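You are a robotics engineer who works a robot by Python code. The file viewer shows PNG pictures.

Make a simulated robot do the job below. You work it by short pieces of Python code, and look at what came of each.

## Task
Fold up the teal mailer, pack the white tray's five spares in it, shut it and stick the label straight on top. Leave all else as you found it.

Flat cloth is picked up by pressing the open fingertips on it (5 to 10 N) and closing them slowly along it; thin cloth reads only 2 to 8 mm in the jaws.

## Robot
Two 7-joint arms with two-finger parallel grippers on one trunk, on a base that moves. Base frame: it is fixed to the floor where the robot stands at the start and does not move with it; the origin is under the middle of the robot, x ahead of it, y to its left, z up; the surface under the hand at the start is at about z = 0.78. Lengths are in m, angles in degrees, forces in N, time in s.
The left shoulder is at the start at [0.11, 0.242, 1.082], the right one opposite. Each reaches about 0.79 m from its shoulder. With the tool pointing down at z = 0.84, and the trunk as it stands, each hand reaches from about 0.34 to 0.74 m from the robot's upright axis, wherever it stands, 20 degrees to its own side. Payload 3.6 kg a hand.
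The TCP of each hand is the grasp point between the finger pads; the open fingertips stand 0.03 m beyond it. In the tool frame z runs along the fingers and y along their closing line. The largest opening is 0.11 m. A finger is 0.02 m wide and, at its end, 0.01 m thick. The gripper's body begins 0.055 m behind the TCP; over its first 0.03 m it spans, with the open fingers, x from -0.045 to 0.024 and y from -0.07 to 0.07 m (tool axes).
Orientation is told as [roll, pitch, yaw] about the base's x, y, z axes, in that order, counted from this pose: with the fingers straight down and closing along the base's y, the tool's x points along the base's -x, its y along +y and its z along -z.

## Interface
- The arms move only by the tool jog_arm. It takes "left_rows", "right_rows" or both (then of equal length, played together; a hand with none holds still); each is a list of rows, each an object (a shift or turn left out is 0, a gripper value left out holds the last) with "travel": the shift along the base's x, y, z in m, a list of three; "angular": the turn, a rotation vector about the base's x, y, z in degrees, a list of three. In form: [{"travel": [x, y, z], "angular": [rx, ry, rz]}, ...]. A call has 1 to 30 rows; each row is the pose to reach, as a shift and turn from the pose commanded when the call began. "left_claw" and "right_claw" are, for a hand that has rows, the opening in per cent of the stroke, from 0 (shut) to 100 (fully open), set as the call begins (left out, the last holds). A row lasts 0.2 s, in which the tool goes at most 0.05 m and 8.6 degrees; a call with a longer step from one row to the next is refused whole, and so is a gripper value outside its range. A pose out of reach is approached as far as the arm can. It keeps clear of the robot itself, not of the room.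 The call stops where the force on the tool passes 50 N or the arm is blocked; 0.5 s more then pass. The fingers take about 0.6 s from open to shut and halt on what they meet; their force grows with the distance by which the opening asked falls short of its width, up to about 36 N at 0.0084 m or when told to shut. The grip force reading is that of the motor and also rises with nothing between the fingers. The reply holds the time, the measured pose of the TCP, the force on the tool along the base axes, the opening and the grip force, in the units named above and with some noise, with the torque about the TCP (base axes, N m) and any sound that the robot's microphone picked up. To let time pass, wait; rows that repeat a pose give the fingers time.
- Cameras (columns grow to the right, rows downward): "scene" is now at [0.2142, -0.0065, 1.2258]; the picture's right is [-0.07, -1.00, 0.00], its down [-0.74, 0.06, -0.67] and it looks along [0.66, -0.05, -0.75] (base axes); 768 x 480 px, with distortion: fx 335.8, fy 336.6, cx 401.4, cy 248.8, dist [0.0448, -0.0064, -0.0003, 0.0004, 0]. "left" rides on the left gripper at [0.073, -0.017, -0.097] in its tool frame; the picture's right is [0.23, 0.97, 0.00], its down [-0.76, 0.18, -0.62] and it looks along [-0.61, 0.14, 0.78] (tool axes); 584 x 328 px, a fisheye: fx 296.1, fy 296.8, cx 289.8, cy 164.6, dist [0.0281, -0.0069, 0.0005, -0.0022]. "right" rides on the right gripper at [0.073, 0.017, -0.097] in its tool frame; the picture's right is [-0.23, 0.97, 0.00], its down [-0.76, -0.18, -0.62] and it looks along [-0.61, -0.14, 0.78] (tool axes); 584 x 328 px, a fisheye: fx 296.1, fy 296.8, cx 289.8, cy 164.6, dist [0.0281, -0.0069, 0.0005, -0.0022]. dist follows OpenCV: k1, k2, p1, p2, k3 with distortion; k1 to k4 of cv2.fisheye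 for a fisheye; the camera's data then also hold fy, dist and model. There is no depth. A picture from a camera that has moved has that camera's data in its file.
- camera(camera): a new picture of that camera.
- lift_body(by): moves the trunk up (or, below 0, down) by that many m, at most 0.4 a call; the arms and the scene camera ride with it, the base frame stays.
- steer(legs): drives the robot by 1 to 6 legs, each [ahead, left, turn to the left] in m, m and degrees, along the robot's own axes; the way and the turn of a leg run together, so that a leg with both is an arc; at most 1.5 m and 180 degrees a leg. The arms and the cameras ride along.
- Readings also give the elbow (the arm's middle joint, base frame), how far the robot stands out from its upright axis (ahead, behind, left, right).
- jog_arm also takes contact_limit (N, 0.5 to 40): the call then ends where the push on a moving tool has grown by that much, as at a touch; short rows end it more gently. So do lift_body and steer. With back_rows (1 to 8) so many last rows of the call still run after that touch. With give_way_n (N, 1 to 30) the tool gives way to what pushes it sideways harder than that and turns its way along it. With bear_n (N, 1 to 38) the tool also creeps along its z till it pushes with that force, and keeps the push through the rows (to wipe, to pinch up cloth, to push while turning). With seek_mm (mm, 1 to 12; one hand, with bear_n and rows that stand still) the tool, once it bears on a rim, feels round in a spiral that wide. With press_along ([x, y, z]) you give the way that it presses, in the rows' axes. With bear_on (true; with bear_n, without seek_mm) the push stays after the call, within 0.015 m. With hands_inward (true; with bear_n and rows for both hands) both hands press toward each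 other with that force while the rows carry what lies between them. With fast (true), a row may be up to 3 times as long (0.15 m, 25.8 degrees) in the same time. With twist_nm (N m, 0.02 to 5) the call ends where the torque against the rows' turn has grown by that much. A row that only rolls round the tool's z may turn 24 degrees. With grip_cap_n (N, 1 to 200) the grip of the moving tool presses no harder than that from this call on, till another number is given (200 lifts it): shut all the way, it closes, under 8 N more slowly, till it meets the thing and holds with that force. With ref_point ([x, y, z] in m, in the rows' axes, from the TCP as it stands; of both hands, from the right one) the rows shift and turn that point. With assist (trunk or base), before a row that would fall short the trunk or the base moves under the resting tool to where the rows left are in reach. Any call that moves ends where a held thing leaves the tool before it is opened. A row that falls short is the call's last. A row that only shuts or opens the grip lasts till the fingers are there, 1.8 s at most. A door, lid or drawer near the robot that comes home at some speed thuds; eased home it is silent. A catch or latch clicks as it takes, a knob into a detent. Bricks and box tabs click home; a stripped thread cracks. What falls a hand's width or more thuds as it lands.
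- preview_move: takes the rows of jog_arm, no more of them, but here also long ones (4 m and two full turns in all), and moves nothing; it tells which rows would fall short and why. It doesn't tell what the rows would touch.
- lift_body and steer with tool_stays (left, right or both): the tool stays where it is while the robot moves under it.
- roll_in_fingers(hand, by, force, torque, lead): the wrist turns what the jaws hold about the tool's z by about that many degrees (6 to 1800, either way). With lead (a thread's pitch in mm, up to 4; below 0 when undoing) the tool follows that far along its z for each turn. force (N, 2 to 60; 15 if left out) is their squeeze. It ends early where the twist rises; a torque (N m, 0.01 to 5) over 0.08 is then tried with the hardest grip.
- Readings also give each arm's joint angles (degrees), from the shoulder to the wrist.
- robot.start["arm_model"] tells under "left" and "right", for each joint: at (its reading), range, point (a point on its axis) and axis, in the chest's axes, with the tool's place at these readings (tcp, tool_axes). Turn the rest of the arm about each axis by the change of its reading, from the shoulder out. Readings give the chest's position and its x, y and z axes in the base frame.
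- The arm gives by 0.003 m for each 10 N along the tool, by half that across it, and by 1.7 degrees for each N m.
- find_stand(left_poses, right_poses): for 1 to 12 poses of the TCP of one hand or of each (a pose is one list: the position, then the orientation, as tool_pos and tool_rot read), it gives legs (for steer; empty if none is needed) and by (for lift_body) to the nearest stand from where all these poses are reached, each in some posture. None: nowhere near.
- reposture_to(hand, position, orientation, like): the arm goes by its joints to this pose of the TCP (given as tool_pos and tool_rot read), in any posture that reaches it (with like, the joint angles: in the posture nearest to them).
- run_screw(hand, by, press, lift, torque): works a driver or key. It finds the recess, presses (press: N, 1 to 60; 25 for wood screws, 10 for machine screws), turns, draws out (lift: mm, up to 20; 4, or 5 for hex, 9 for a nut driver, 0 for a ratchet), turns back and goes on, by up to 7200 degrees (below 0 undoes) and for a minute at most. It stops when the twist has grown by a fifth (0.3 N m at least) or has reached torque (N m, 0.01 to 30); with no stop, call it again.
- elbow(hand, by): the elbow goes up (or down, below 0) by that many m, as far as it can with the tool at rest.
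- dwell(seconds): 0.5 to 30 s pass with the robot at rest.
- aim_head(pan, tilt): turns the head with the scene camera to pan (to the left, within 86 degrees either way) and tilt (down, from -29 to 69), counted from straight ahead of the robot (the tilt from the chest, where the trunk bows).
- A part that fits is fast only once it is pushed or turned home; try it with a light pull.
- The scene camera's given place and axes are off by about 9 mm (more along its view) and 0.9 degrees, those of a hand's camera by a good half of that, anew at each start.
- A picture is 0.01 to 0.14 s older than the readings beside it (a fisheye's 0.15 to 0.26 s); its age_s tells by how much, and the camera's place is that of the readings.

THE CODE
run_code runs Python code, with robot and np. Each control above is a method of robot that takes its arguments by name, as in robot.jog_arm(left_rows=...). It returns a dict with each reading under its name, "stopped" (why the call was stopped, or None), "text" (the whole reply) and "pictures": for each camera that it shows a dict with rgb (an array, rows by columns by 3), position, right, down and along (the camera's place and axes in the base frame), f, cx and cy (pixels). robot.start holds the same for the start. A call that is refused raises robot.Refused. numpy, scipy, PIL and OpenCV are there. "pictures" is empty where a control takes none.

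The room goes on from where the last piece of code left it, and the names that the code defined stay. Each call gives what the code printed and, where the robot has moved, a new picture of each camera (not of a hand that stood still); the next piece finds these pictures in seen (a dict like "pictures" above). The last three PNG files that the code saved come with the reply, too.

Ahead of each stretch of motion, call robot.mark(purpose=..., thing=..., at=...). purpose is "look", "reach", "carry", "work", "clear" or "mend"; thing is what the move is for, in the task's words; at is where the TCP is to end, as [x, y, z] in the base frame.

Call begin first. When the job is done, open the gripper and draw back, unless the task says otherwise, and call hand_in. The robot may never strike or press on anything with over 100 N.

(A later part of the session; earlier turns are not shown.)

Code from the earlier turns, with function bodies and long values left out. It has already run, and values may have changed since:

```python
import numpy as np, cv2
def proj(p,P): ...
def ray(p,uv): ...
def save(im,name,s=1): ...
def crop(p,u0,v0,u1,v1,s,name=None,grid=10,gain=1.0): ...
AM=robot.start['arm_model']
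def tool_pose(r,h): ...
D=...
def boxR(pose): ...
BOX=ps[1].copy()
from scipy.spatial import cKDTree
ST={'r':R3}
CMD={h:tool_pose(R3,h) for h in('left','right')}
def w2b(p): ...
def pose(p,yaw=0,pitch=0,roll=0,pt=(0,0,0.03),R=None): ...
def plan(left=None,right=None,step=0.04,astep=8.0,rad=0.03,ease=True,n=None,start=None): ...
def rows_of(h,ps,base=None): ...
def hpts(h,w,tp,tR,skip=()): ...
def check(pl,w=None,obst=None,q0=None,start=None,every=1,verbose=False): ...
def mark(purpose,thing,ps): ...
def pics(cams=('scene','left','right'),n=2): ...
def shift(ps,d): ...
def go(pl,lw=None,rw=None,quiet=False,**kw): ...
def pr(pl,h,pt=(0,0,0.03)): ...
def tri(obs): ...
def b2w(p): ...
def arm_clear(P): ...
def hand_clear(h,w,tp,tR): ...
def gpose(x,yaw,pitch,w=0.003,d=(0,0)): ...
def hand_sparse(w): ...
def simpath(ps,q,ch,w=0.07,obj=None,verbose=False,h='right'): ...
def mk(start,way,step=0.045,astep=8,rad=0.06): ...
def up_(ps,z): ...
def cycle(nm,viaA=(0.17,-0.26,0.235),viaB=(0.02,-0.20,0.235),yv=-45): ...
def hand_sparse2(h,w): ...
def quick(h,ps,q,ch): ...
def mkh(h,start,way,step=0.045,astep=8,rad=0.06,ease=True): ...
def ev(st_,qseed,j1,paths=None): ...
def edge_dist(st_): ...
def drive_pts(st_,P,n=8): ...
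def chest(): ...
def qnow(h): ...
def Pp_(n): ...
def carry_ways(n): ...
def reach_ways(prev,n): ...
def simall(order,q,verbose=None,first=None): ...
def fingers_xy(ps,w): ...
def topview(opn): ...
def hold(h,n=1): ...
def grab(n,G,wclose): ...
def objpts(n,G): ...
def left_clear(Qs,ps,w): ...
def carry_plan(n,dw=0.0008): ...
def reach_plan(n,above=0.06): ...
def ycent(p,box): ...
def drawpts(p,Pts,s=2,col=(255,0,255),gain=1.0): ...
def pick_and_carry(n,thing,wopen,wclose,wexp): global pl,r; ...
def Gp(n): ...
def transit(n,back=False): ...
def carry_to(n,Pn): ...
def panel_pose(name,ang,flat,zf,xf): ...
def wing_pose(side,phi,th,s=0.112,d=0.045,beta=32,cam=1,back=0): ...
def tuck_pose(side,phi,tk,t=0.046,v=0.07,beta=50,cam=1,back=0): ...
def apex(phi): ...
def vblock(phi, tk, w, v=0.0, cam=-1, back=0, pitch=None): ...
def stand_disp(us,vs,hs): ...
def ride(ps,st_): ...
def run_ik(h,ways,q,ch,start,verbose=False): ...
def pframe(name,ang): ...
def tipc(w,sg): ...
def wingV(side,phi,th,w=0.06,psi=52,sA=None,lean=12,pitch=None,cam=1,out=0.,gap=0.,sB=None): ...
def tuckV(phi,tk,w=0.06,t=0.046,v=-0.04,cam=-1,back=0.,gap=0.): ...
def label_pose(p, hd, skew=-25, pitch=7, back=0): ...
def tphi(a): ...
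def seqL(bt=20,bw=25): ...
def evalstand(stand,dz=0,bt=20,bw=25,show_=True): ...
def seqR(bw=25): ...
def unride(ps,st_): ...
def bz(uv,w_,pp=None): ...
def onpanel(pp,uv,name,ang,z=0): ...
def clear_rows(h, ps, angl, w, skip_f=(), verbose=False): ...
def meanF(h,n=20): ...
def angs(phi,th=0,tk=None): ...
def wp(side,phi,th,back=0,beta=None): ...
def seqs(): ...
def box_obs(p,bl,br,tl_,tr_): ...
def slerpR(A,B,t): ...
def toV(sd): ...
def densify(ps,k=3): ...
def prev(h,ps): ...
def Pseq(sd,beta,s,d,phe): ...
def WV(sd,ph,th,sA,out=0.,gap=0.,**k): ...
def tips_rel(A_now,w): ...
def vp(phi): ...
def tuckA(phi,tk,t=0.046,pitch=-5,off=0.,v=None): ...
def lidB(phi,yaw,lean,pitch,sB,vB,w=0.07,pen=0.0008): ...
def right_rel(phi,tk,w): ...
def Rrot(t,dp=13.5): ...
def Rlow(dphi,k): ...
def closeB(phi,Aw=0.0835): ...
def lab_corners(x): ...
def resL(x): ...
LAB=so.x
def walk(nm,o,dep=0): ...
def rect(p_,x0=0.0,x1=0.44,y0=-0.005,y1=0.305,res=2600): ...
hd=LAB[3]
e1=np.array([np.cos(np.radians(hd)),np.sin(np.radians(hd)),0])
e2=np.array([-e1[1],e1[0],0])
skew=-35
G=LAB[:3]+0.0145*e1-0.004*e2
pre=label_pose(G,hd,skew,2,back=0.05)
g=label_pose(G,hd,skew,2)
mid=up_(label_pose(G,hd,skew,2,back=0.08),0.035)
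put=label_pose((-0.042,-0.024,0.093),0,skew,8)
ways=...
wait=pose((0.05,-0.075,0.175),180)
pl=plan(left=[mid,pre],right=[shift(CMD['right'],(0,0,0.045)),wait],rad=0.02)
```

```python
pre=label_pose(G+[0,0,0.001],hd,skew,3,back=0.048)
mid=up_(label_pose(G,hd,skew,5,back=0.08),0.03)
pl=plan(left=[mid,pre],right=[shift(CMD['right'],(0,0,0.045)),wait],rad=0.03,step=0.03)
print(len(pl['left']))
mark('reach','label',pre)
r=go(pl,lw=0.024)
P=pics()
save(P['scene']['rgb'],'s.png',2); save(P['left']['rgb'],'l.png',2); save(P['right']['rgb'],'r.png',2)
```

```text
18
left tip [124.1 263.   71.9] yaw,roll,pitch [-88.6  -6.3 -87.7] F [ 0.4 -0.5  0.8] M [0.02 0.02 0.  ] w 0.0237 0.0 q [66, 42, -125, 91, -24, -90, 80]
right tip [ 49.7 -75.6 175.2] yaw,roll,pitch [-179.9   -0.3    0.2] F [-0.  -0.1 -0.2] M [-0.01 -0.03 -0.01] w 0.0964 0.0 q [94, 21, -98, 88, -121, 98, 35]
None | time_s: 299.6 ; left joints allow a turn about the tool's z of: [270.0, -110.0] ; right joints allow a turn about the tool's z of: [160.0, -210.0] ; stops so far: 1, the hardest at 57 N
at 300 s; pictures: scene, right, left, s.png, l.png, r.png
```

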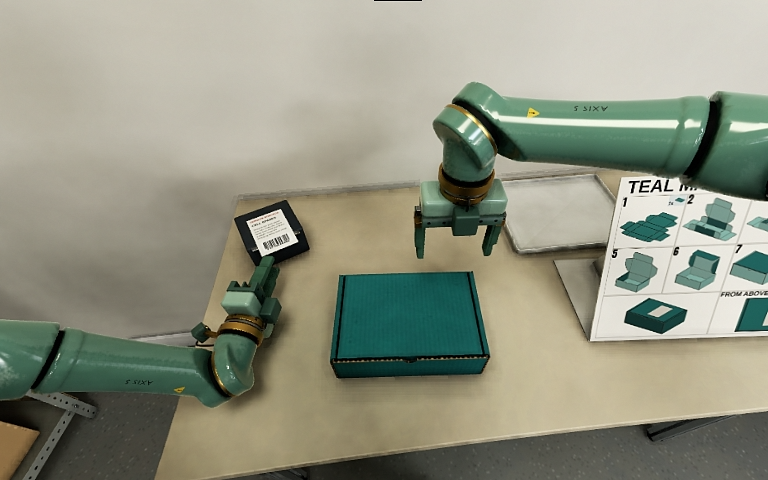

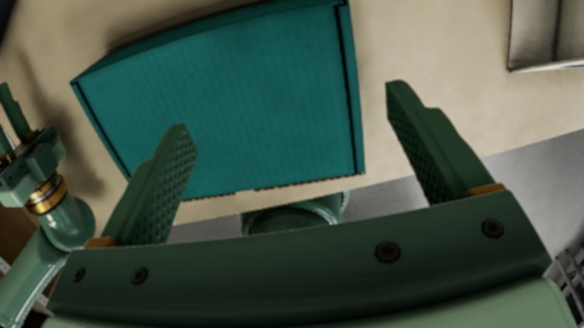

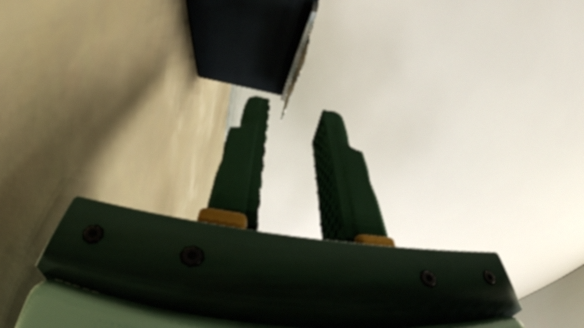

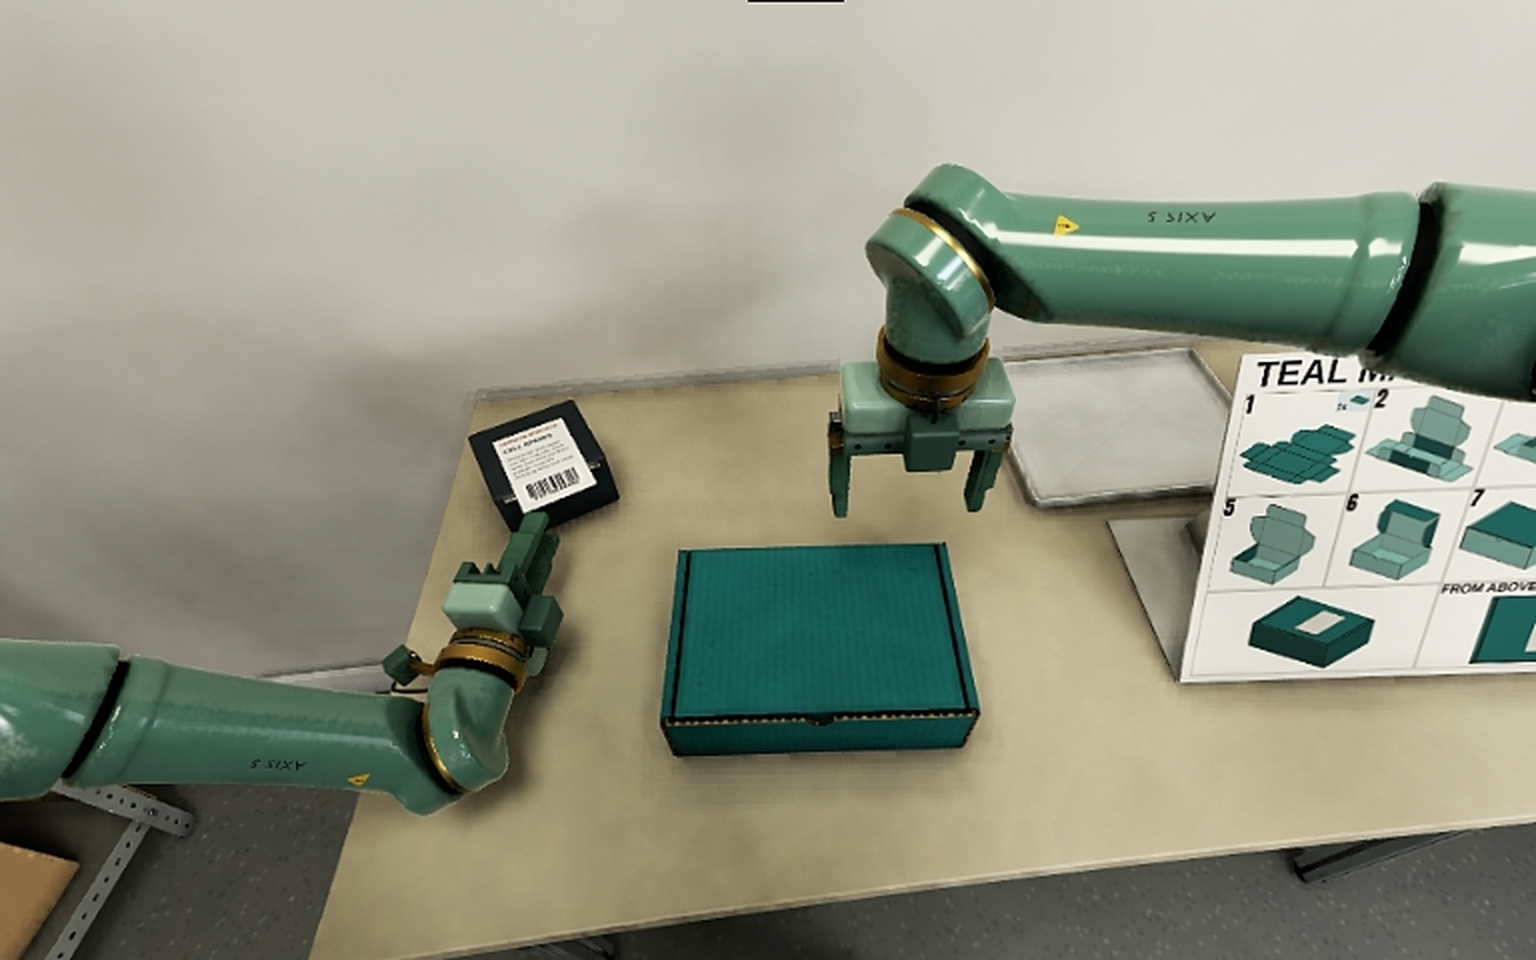

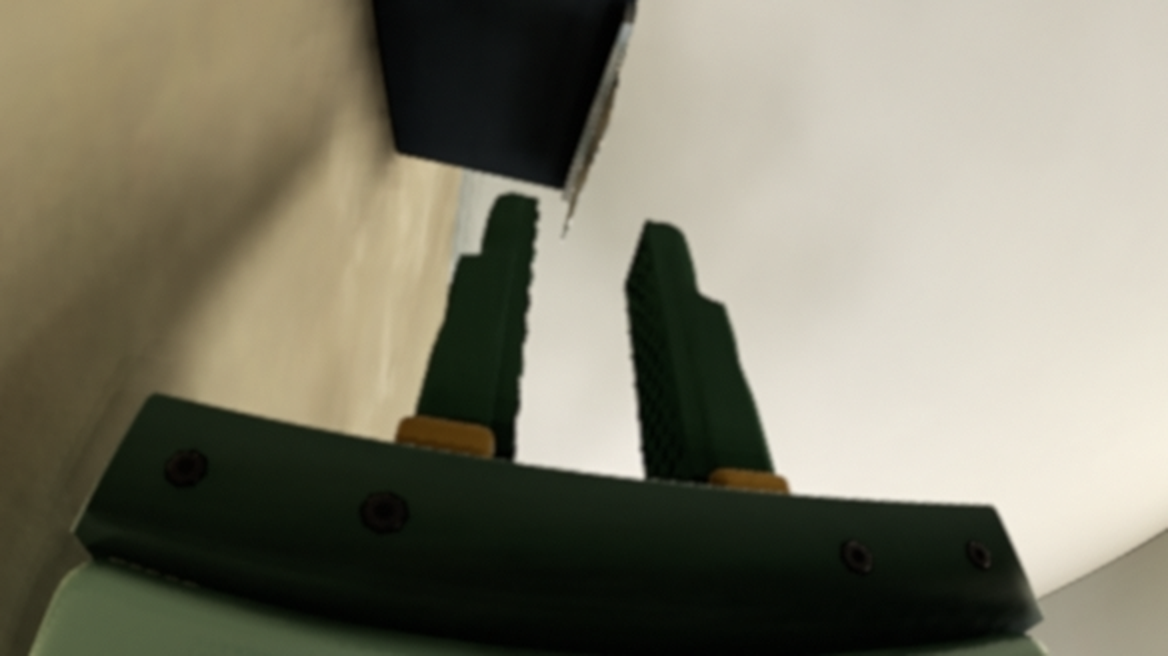

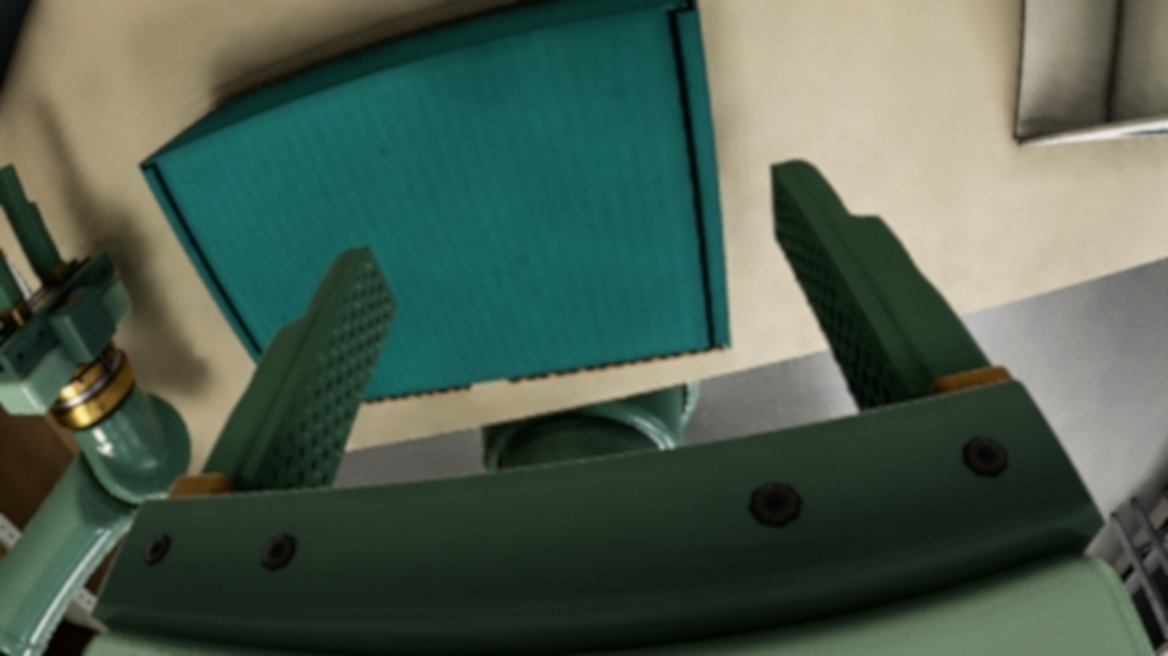

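```python
P=pics(n=4)
def drawpoly(im,p,Q,box,s,col=(255,0,0),close=True):
    Q=np.array([b2w(q).ravel() for q in Q]); 
    if close: Q=np.vstack([Q,Q[:1]])
    Q=np.vstack([np.linspace(Q[i],Q[i+1],8) for i in range(len(Q)-1)])
    uv=proj(p,Q); cv2.polylines(im,[(((uv-[box[0],box[1]]+.5)*s-.5)*16).astype(np.int32)],False,col,1,cv2.LINE_AA,4); return im
C=lab_corners(LAB); Q=[C[k] for k in('nl','nr','fr','fl')]
bx=(220,185,330,285); im=crop(P['scene'],*bx,9); a=im.copy(); drawpoly(im,P['scene'],Q,bx,9); save(np.hstack([a,im]),'a.png')
bx=(220,0,370,150); im=crop(P['left'],*bx,6,gain=1.2); a=im.copy(); drawpoly(im,P['left'],Q,bx,6)
tp,tR=tool_pose(ST['r'],'left')
for sg in (1,-1):
    T=[w2b(tp+tR@np.array([x_,sg*0.0237/2,z_])).ravel() for x_,z_ in((.01,0),(.01,.03),(-.01,.03),(-.01,0))]
    drawpoly(im,P['left'],T,bx,6,(255,255,0),False)
save(np.hstack([a,im]),'b.png')
for k in C: print(k,C[k].round(4),proj(P['scene'],b2w(C[k])).round(1),proj(P['left'],b2w(C[k])).round(1))
print(w2b(P['left']['position']))
```

```text
nl [0.1395 0.2859 0.0701] [[261.4 256.7]] [[302.9  64.7]]
nr [0.1772 0.2175 0.0701] [[298.9 241.3]] [[278.7 125.3]]
fl [0.2383 0.3403 0.0745] [[245.4 220.6]] [[332.3 -54. ]]
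fr [0.2759 0.2719 0.0745] [[280.7 207.7]] [[307.1  15.7]]
[0.00728141 0.34740123 0.05659359]
at 300 s; pictures: a.png, b.png
```

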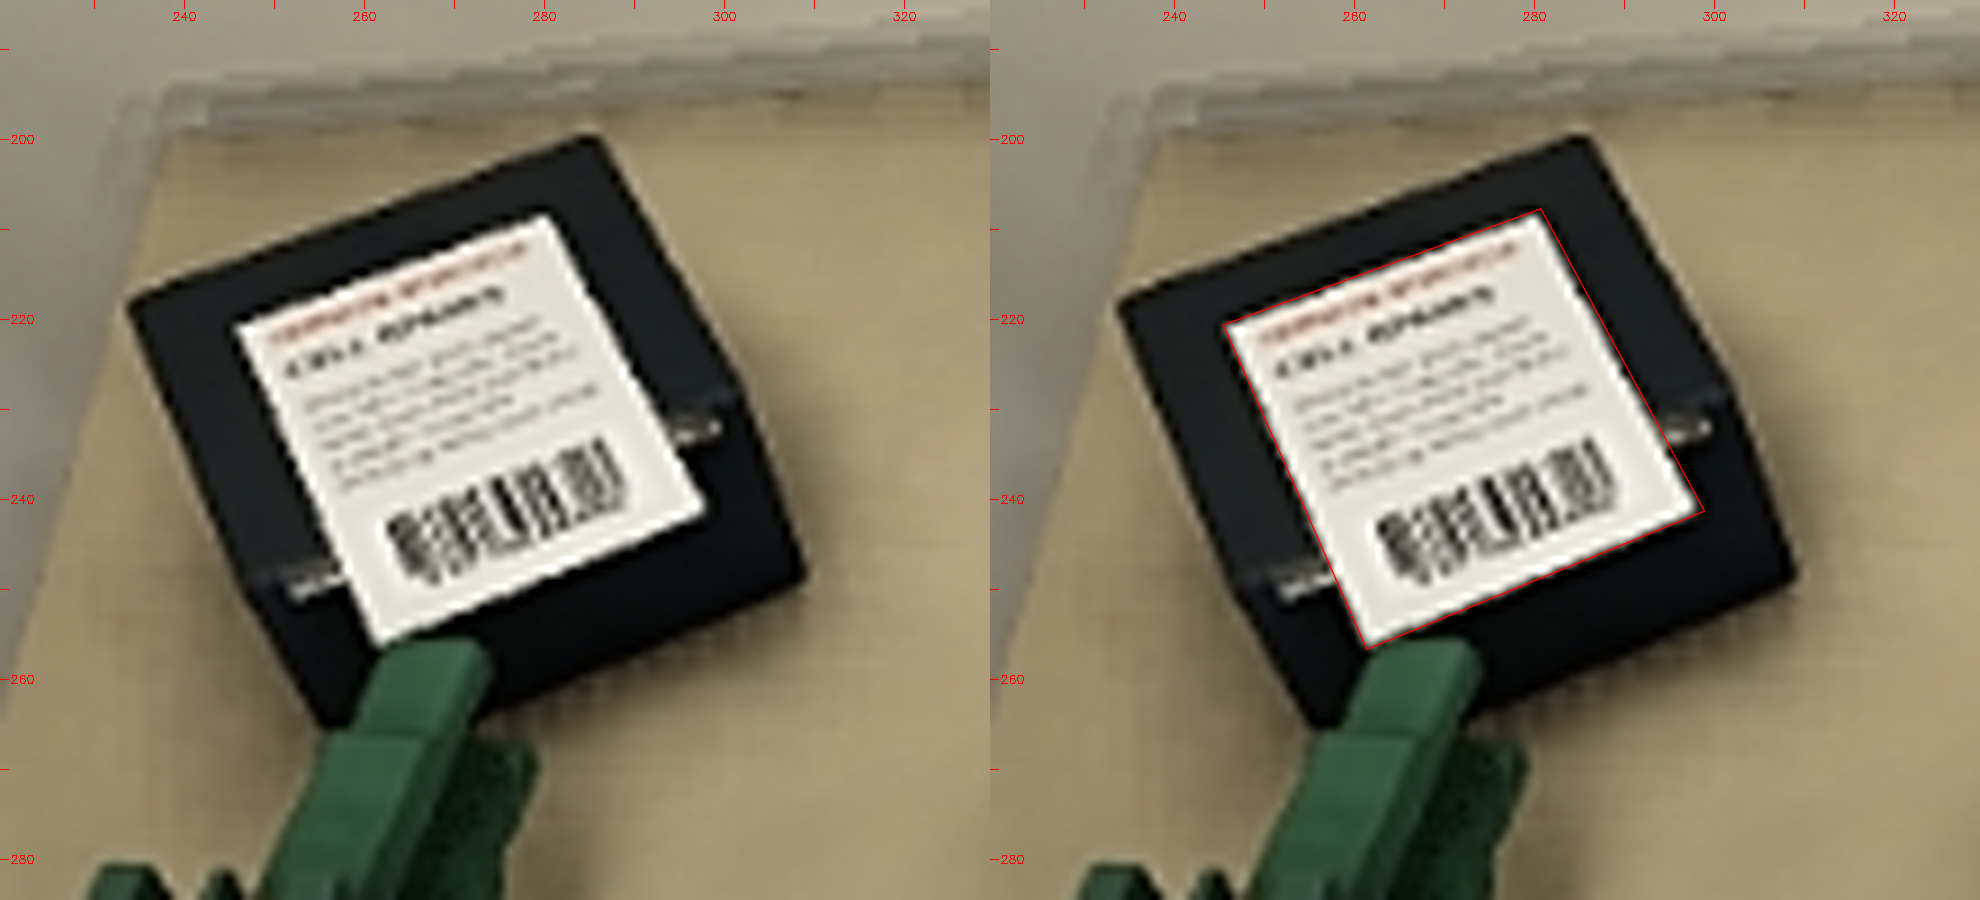

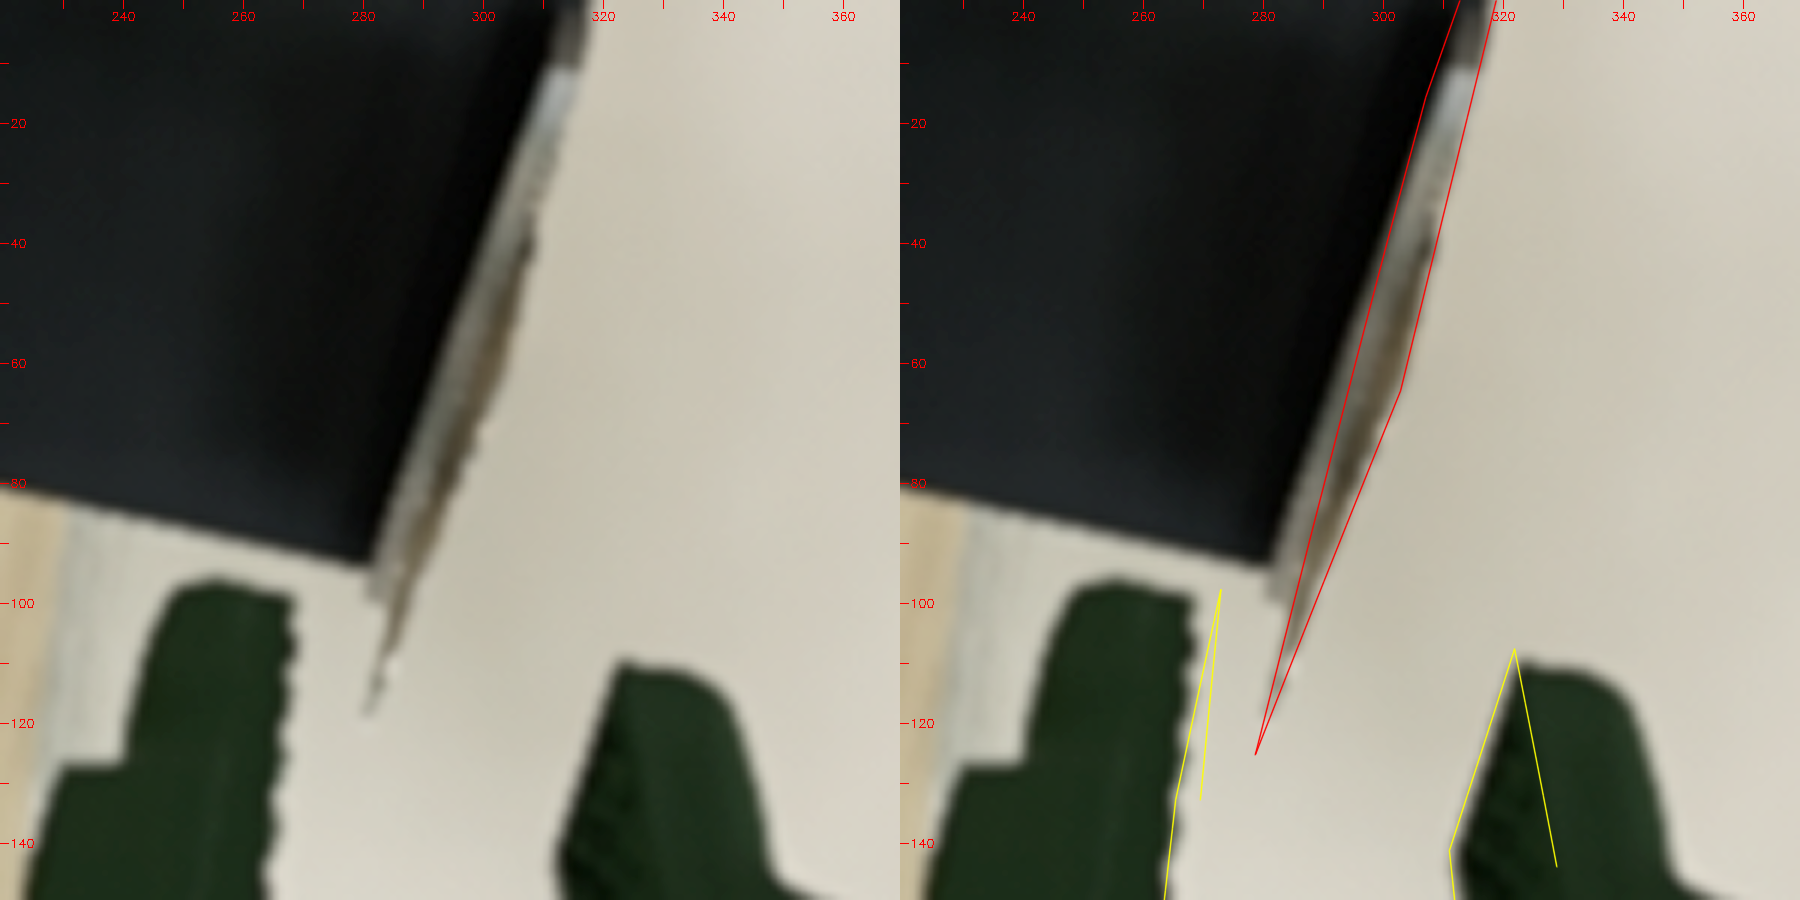

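```python
G=LAB[:3]+0.0140*e1-0.004*e2+[0,0,0.0005]
g=label_pose(G,hd,skew,2)
pl=plan(left=[g],step=0.018)
mark('reach','label',g)
r=go(pl)
print(G)
P=pics(('scene','left'),n=3)
def labview():
    C=lab_corners(LAB); Q=[C[k] for k in('nl','nr','fr','fl')]
    bx=(220,185,330,285); im=crop(P['scene'],*bx,8)
    bx2=(200,0,400,200); im2=crop(P['left'],*bx2,4,gain=1.3)
    save(np.hstack([im,im2]),'a.png')
labview()
tp,tR=tool_pose(r,'left')
for x_ in(.01,-.01):
    c=w2b(tp+tR@np.array([x_,0,0.03])).ravel()-LAB[:3]; print(x_,round(c@e1,4),round(c@e2,4),round(c[2],4))
```

```text
left tip [173.2 254.5  69.9] yaw,roll,pitch [-89.   -6.2 -88. ] F [-0.5 -1.   0.7] M [ 0.03  0.01 -0.03] w 0.0237 0.1 q [67, 37, -124, 80, -25, -83, 80]
right tip [ 49.5 -75.5 175.1] yaw,roll,pitch [-179.9   -0.2    0.2] F [-0.   0.2  0. ] M [ 0.02  0.03 -0.06] w 0.0964 0.1 q [94, 21, -98, 88, -121, 98, 35]
None | time_s: 300.8 ; left joints allow a turn about the tool's z of: [270.0, -110.0] ; stops so far: 1, the hardest at 57 N
[0.17254853 0.25496724 0.07064783]
0.01 0.02 0.0035 -0.0005
-0.01 0.0086 -0.0129 -0.0
at 301 s; pictures: scene, left, a.png
```

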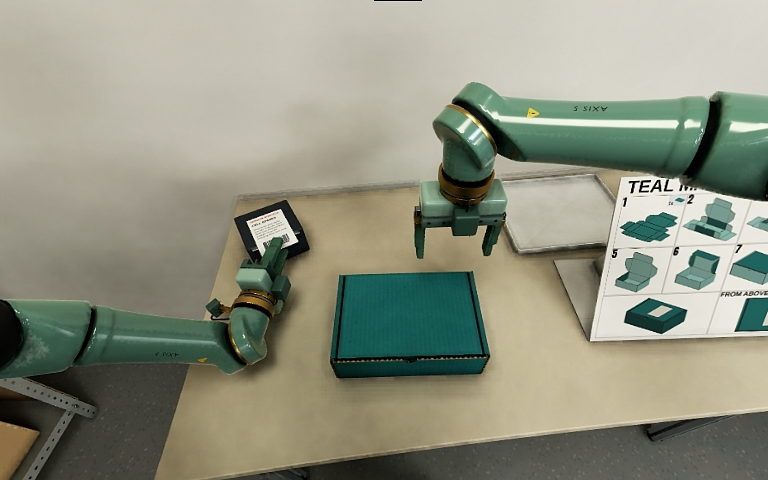

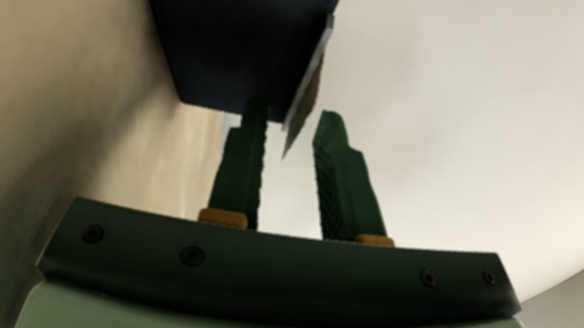

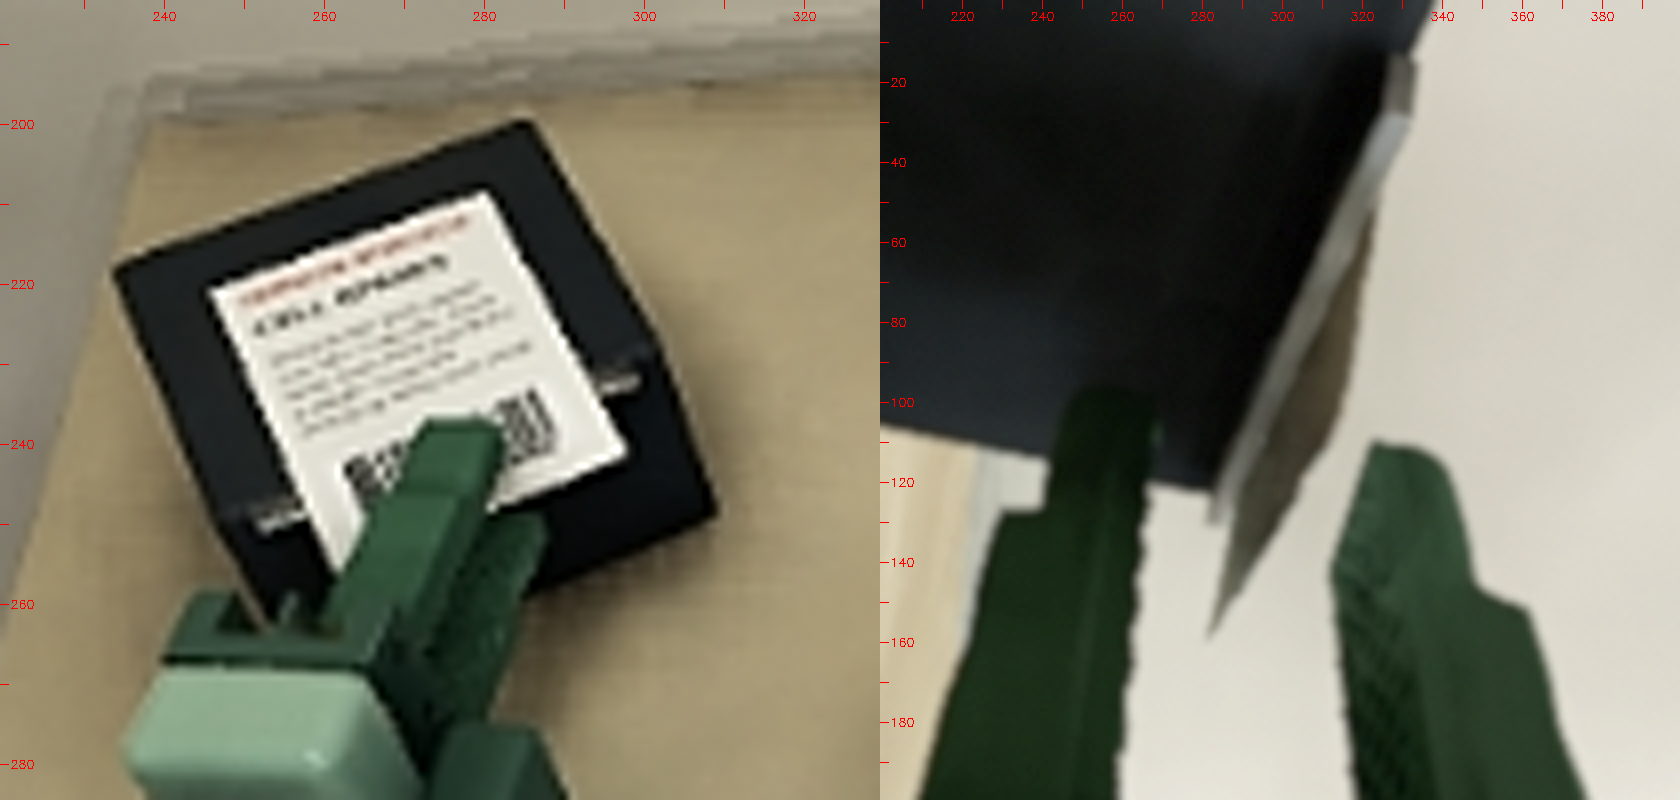

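```python
def labc(X): c=w2b(X).ravel()-LAB[:3]; return np.round([c@e1,c@e2,c[2]],4)
for nm,o in {'barL':[(P['left'],(329.5,29)),(P['scene'],(252.5,250.3))],'barR':[(P['left'],(283.5,130)),(P['scene'],(299.3,232.3))],'nl':[(P['left'],(314,105)),(P['scene'],(261.4,256.5))],'nr':[(P['left'],(281,160)),(P['scene'],(298.3,241.3))]}.items():
    X,e=tri(o); print(nm,labc(X),e)
```

```text
barL [0.0257 0.0499 0.0007] [array([-1.6,  1.3]), array([-0.4, -0.2])]
barR [ 0.0254 -0.0484  0.0002] [array([-1.7,  1.3]), array([-0.5, -0.5])]
nl [0.0002 0.0391 0.0011] [array([-1.7,  1.3]), array([-0.3, -0.2])]
nr [ 0.0019 -0.0376  0.0008] [array([-2.1,  1.6]), array([-0.5, -0.6])]
at 301 s; pictures: none, as the robot has not moved
```

```python
mark('reach','label',g)
r=go(hold('left',1),lw=0.0)
gp=tool_pose(r,'left')
P=pics(('scene','left'),n=2); Pg=P
labview()
```

```text
left tip [172.9 254.7  73.2] yaw,roll,pitch [-89.2  -6.1 -88.9] F [-0.1 -0.6  7.8] M [ 0.08 -0.38  0.03] w 0.0001 35.9 q [67, 37, -123, 80, -25, -84, 80]
right tip [ 49.1 -75.8 175.1] yaw,roll,pitch [-180.    -0.2    0.2] F [-0.6 -0.3 -0.1] M [ 0.01 -0.   -0.02] w 0.0964 0.1 q [94, 21, -98, 88, -121, 98, 35]
None | time_s: 301.4 ; left joints allow a turn about the tool's z of: [270.0, -110.0] ; stops so far: 1, the hardest at 57 N
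at 301 s; pictures: scene, left, a.png
```

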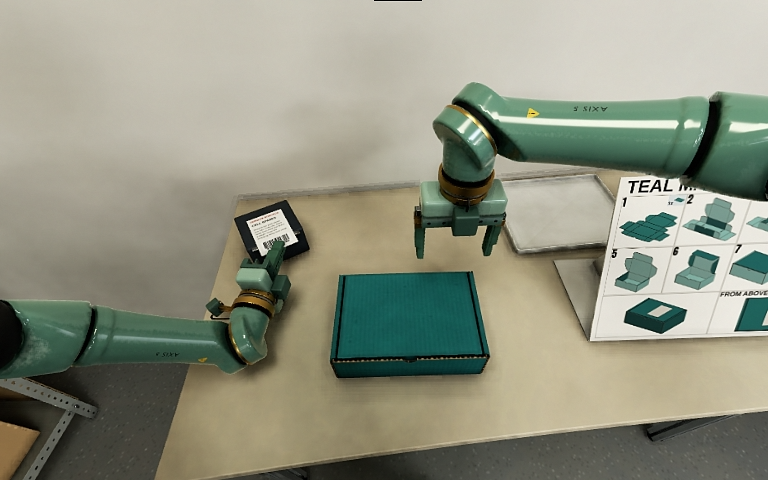

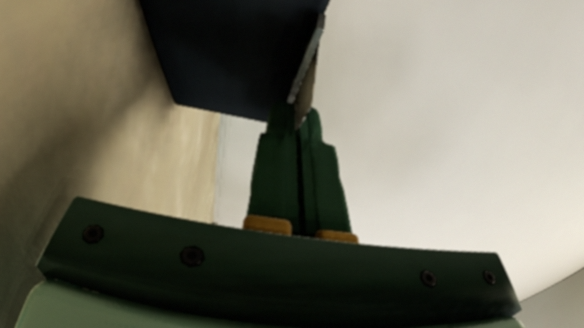

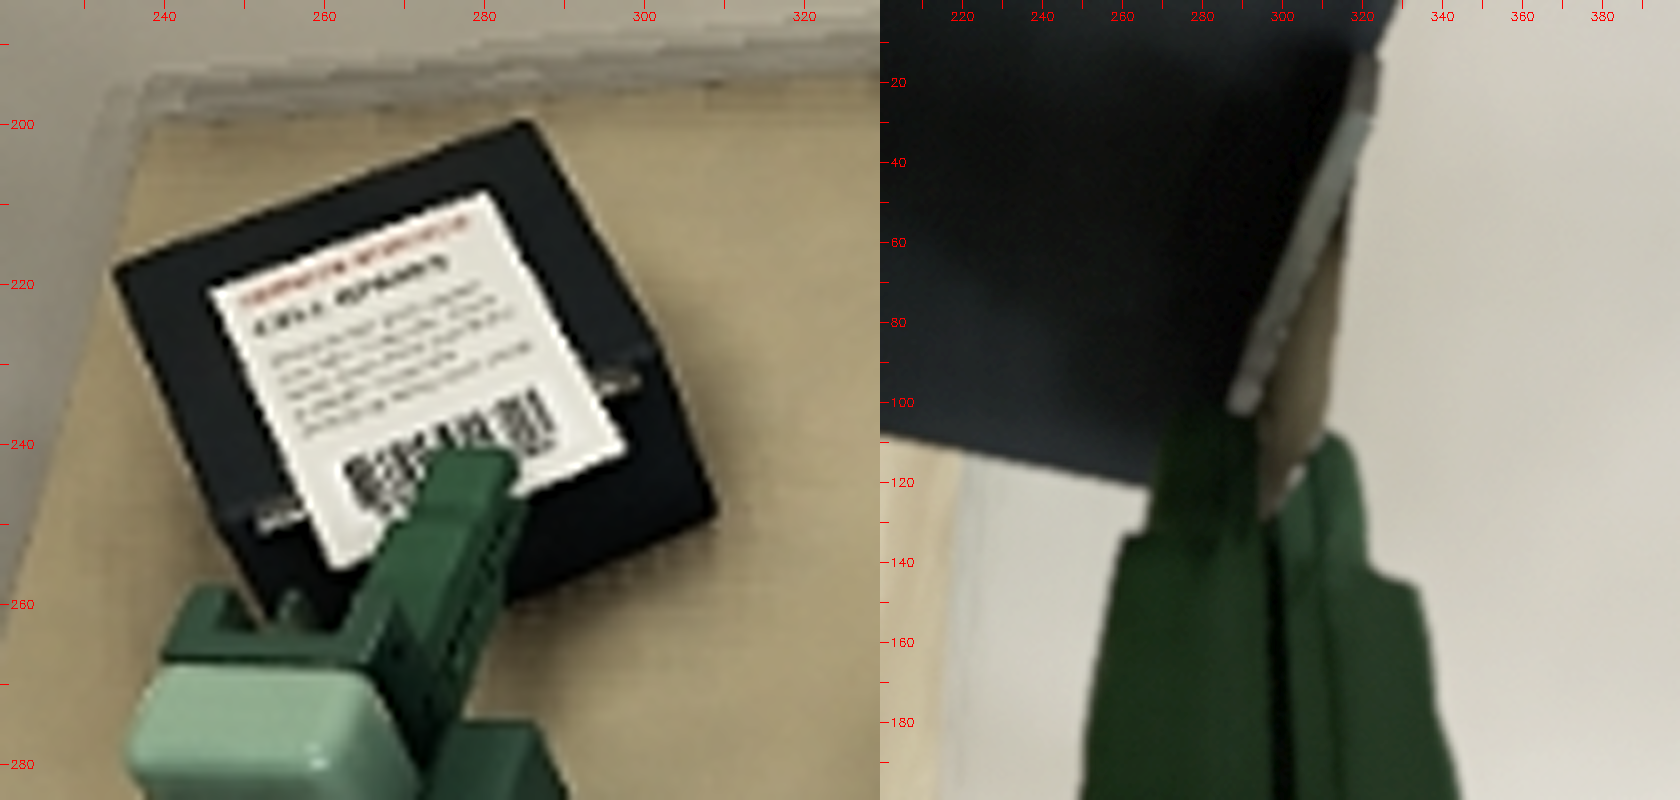

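```python
l1=up_(g,0.004); l2=shift(g,-0.008*e1+[0,0,0.028])
pl=plan(left=[l1,l2],step=0.005,rad=0.002)
mark('work','label',l2)
r=go(pl,contact_limit=14)
P=pics(('scene','left'),n=2)
labview()
```

```text
left tip [166.2 249.7  97.2] yaw,roll,pitch [-89.1  -6.3 -88.1] F [ 0.4 -0.5  0.5] M [ 0.01 -0.01  0.02] w 0.0 36.1 q [70, 40, -124, 88, -22, -84, 76]
right tip [ 49.5 -75.6 175.1] yaw,roll,pitch [-180.    -0.2    0.2] F [ 0.2 -0.7 -0.3] M [-0.03 -0.    0.01] w 0.0964 0.1 q [94, 21, -98, 88, -121, 98, 35]
None | time_s: 303.3 ; left joints allow a turn about the tool's z of: [260.0, -360.0] ; stops so far: 1, the hardest at 57 N
at 303 s; pictures: scene, left, a.png
```

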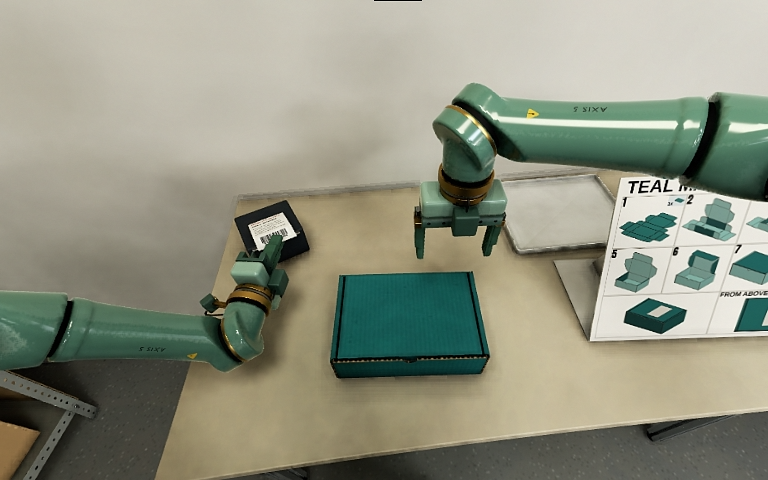

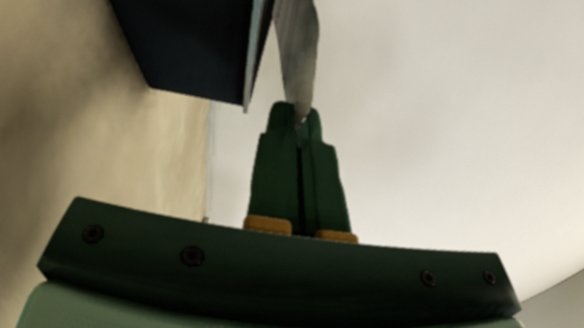

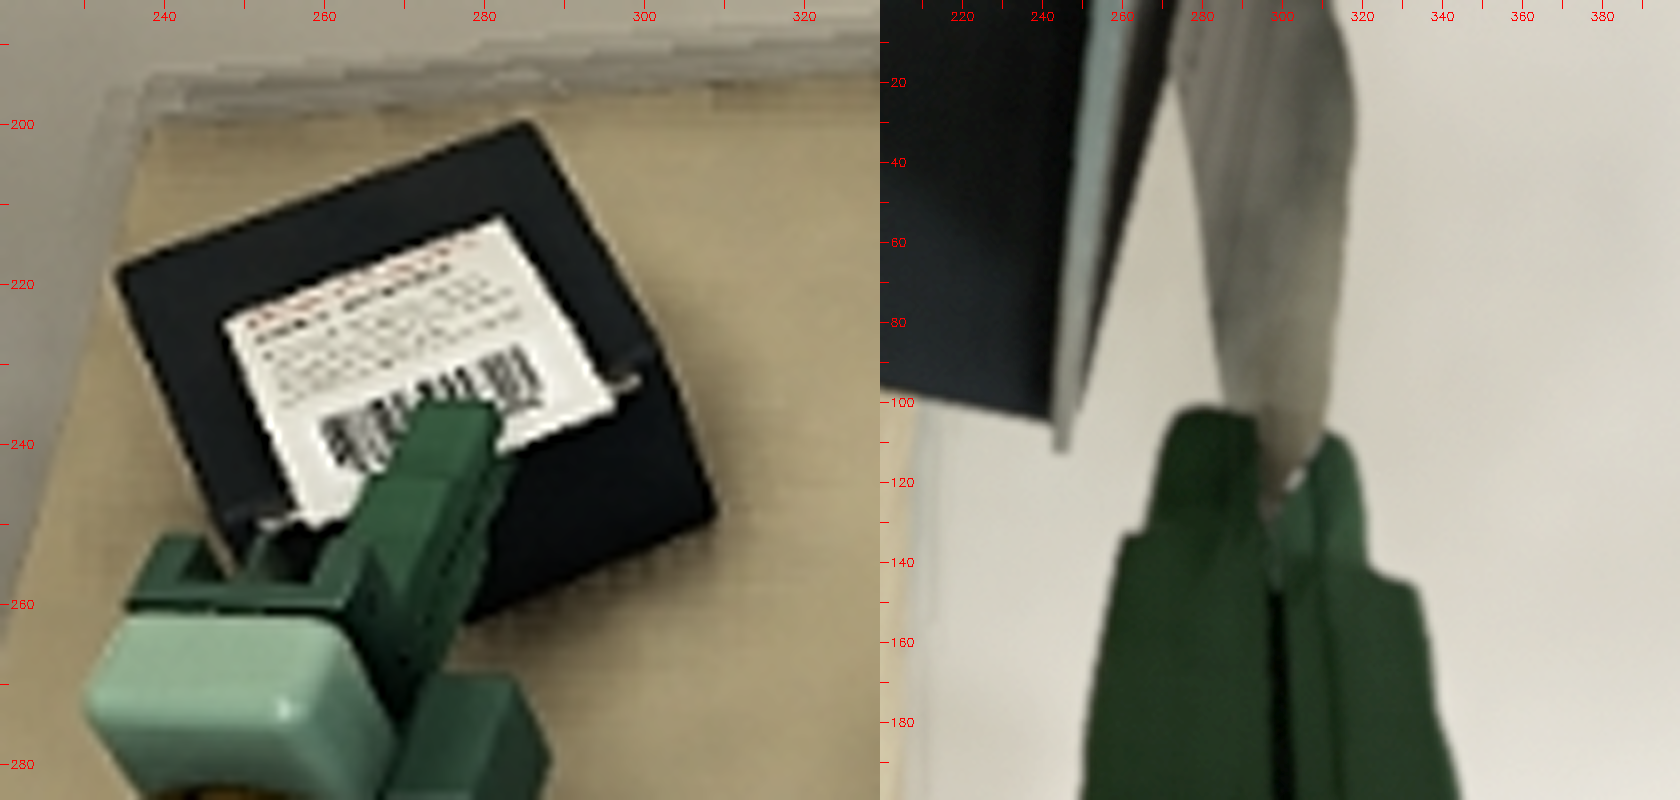

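```python
P=pics(('scene','left'),n=4)
tp,tR=tool_pose(ST['r'],'left'); tip=w2b(tp+tR[:,2]*0.03).ravel()
def onplane(p,uv,c,n):
    o=w2b(p['position']).ravel(); d=boxR(BOX).T@np.array(ray(p,uv)).reshape(3); t=((c-o)@n)/(d@n); return o+t*d
for side,pts in((0.0437,[(311,105),(314.5,70),(317.5,35),(317,20),(313,0)]),(-0.0335,[(285.5,95),(281,65),(277,40),(271.5,17)])):
    for uv in pts:
        X=onplane(P['left'],uv,tip+side*e2,e2)-tip; print(side,uv,round(X@e1,4),round(X[2],4))
for side,pts in((0.0437,[(257.5,251),(247.3,224.8)]),(-0.0335,[(296.5,235),(282.3,211.7)])):
    for uv in pts:
        X=onplane(P['scene'],uv,tip+side*e2,e2)-tip; print('sc',side,uv,round(X@e1,4),round(X[2],4))
for uv in[(247.3,224.8),(282.3,211.7)]:
    for w_ in (0.0735,0.078):
        X=bz(uv,w_,P['scene'])-tip; print(w_,round(X@e1,4),round(X@e2,4))
crop(P['left'],200,0,400,170,6,'b.png',gain=1.3);
```

```text
0.0437 (311, 105) -0.0125 0.0019
0.0437 (314.5, 70) 0.0019 0.0012
0.0437 (317.5, 35) 0.0189 0.0004
0.0437 (317, 20) 0.0269 -0.0008
0.0437 (313, 0) 0.0382 -0.0038
-0.0335 (285.5, 95) 0.0331 -0.0015
-0.0335 (281, 65) 0.0549 -0.0083
-0.0335 (277, 40) 0.0753 -0.0148
-0.0335 (271.5, 17) 0.096 -0.0228
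sc 0.0437 (257.5, 251) -0.0493 0.0361
sc 0.0437 (247.3, 224.8) 0.0718 -0.0044
sc -0.0335 (296.5, 235) -0.0047 -0.008
sc -0.0335 (282.3, 211.7) 0.1063 -0.0341
0.0735 0.0941 0.0446
0.078 0.0888 0.0445
0.0735 0.0944 -0.0325
0.078 0.0893 -0.0321
at 303 s; pictures: b.png
```

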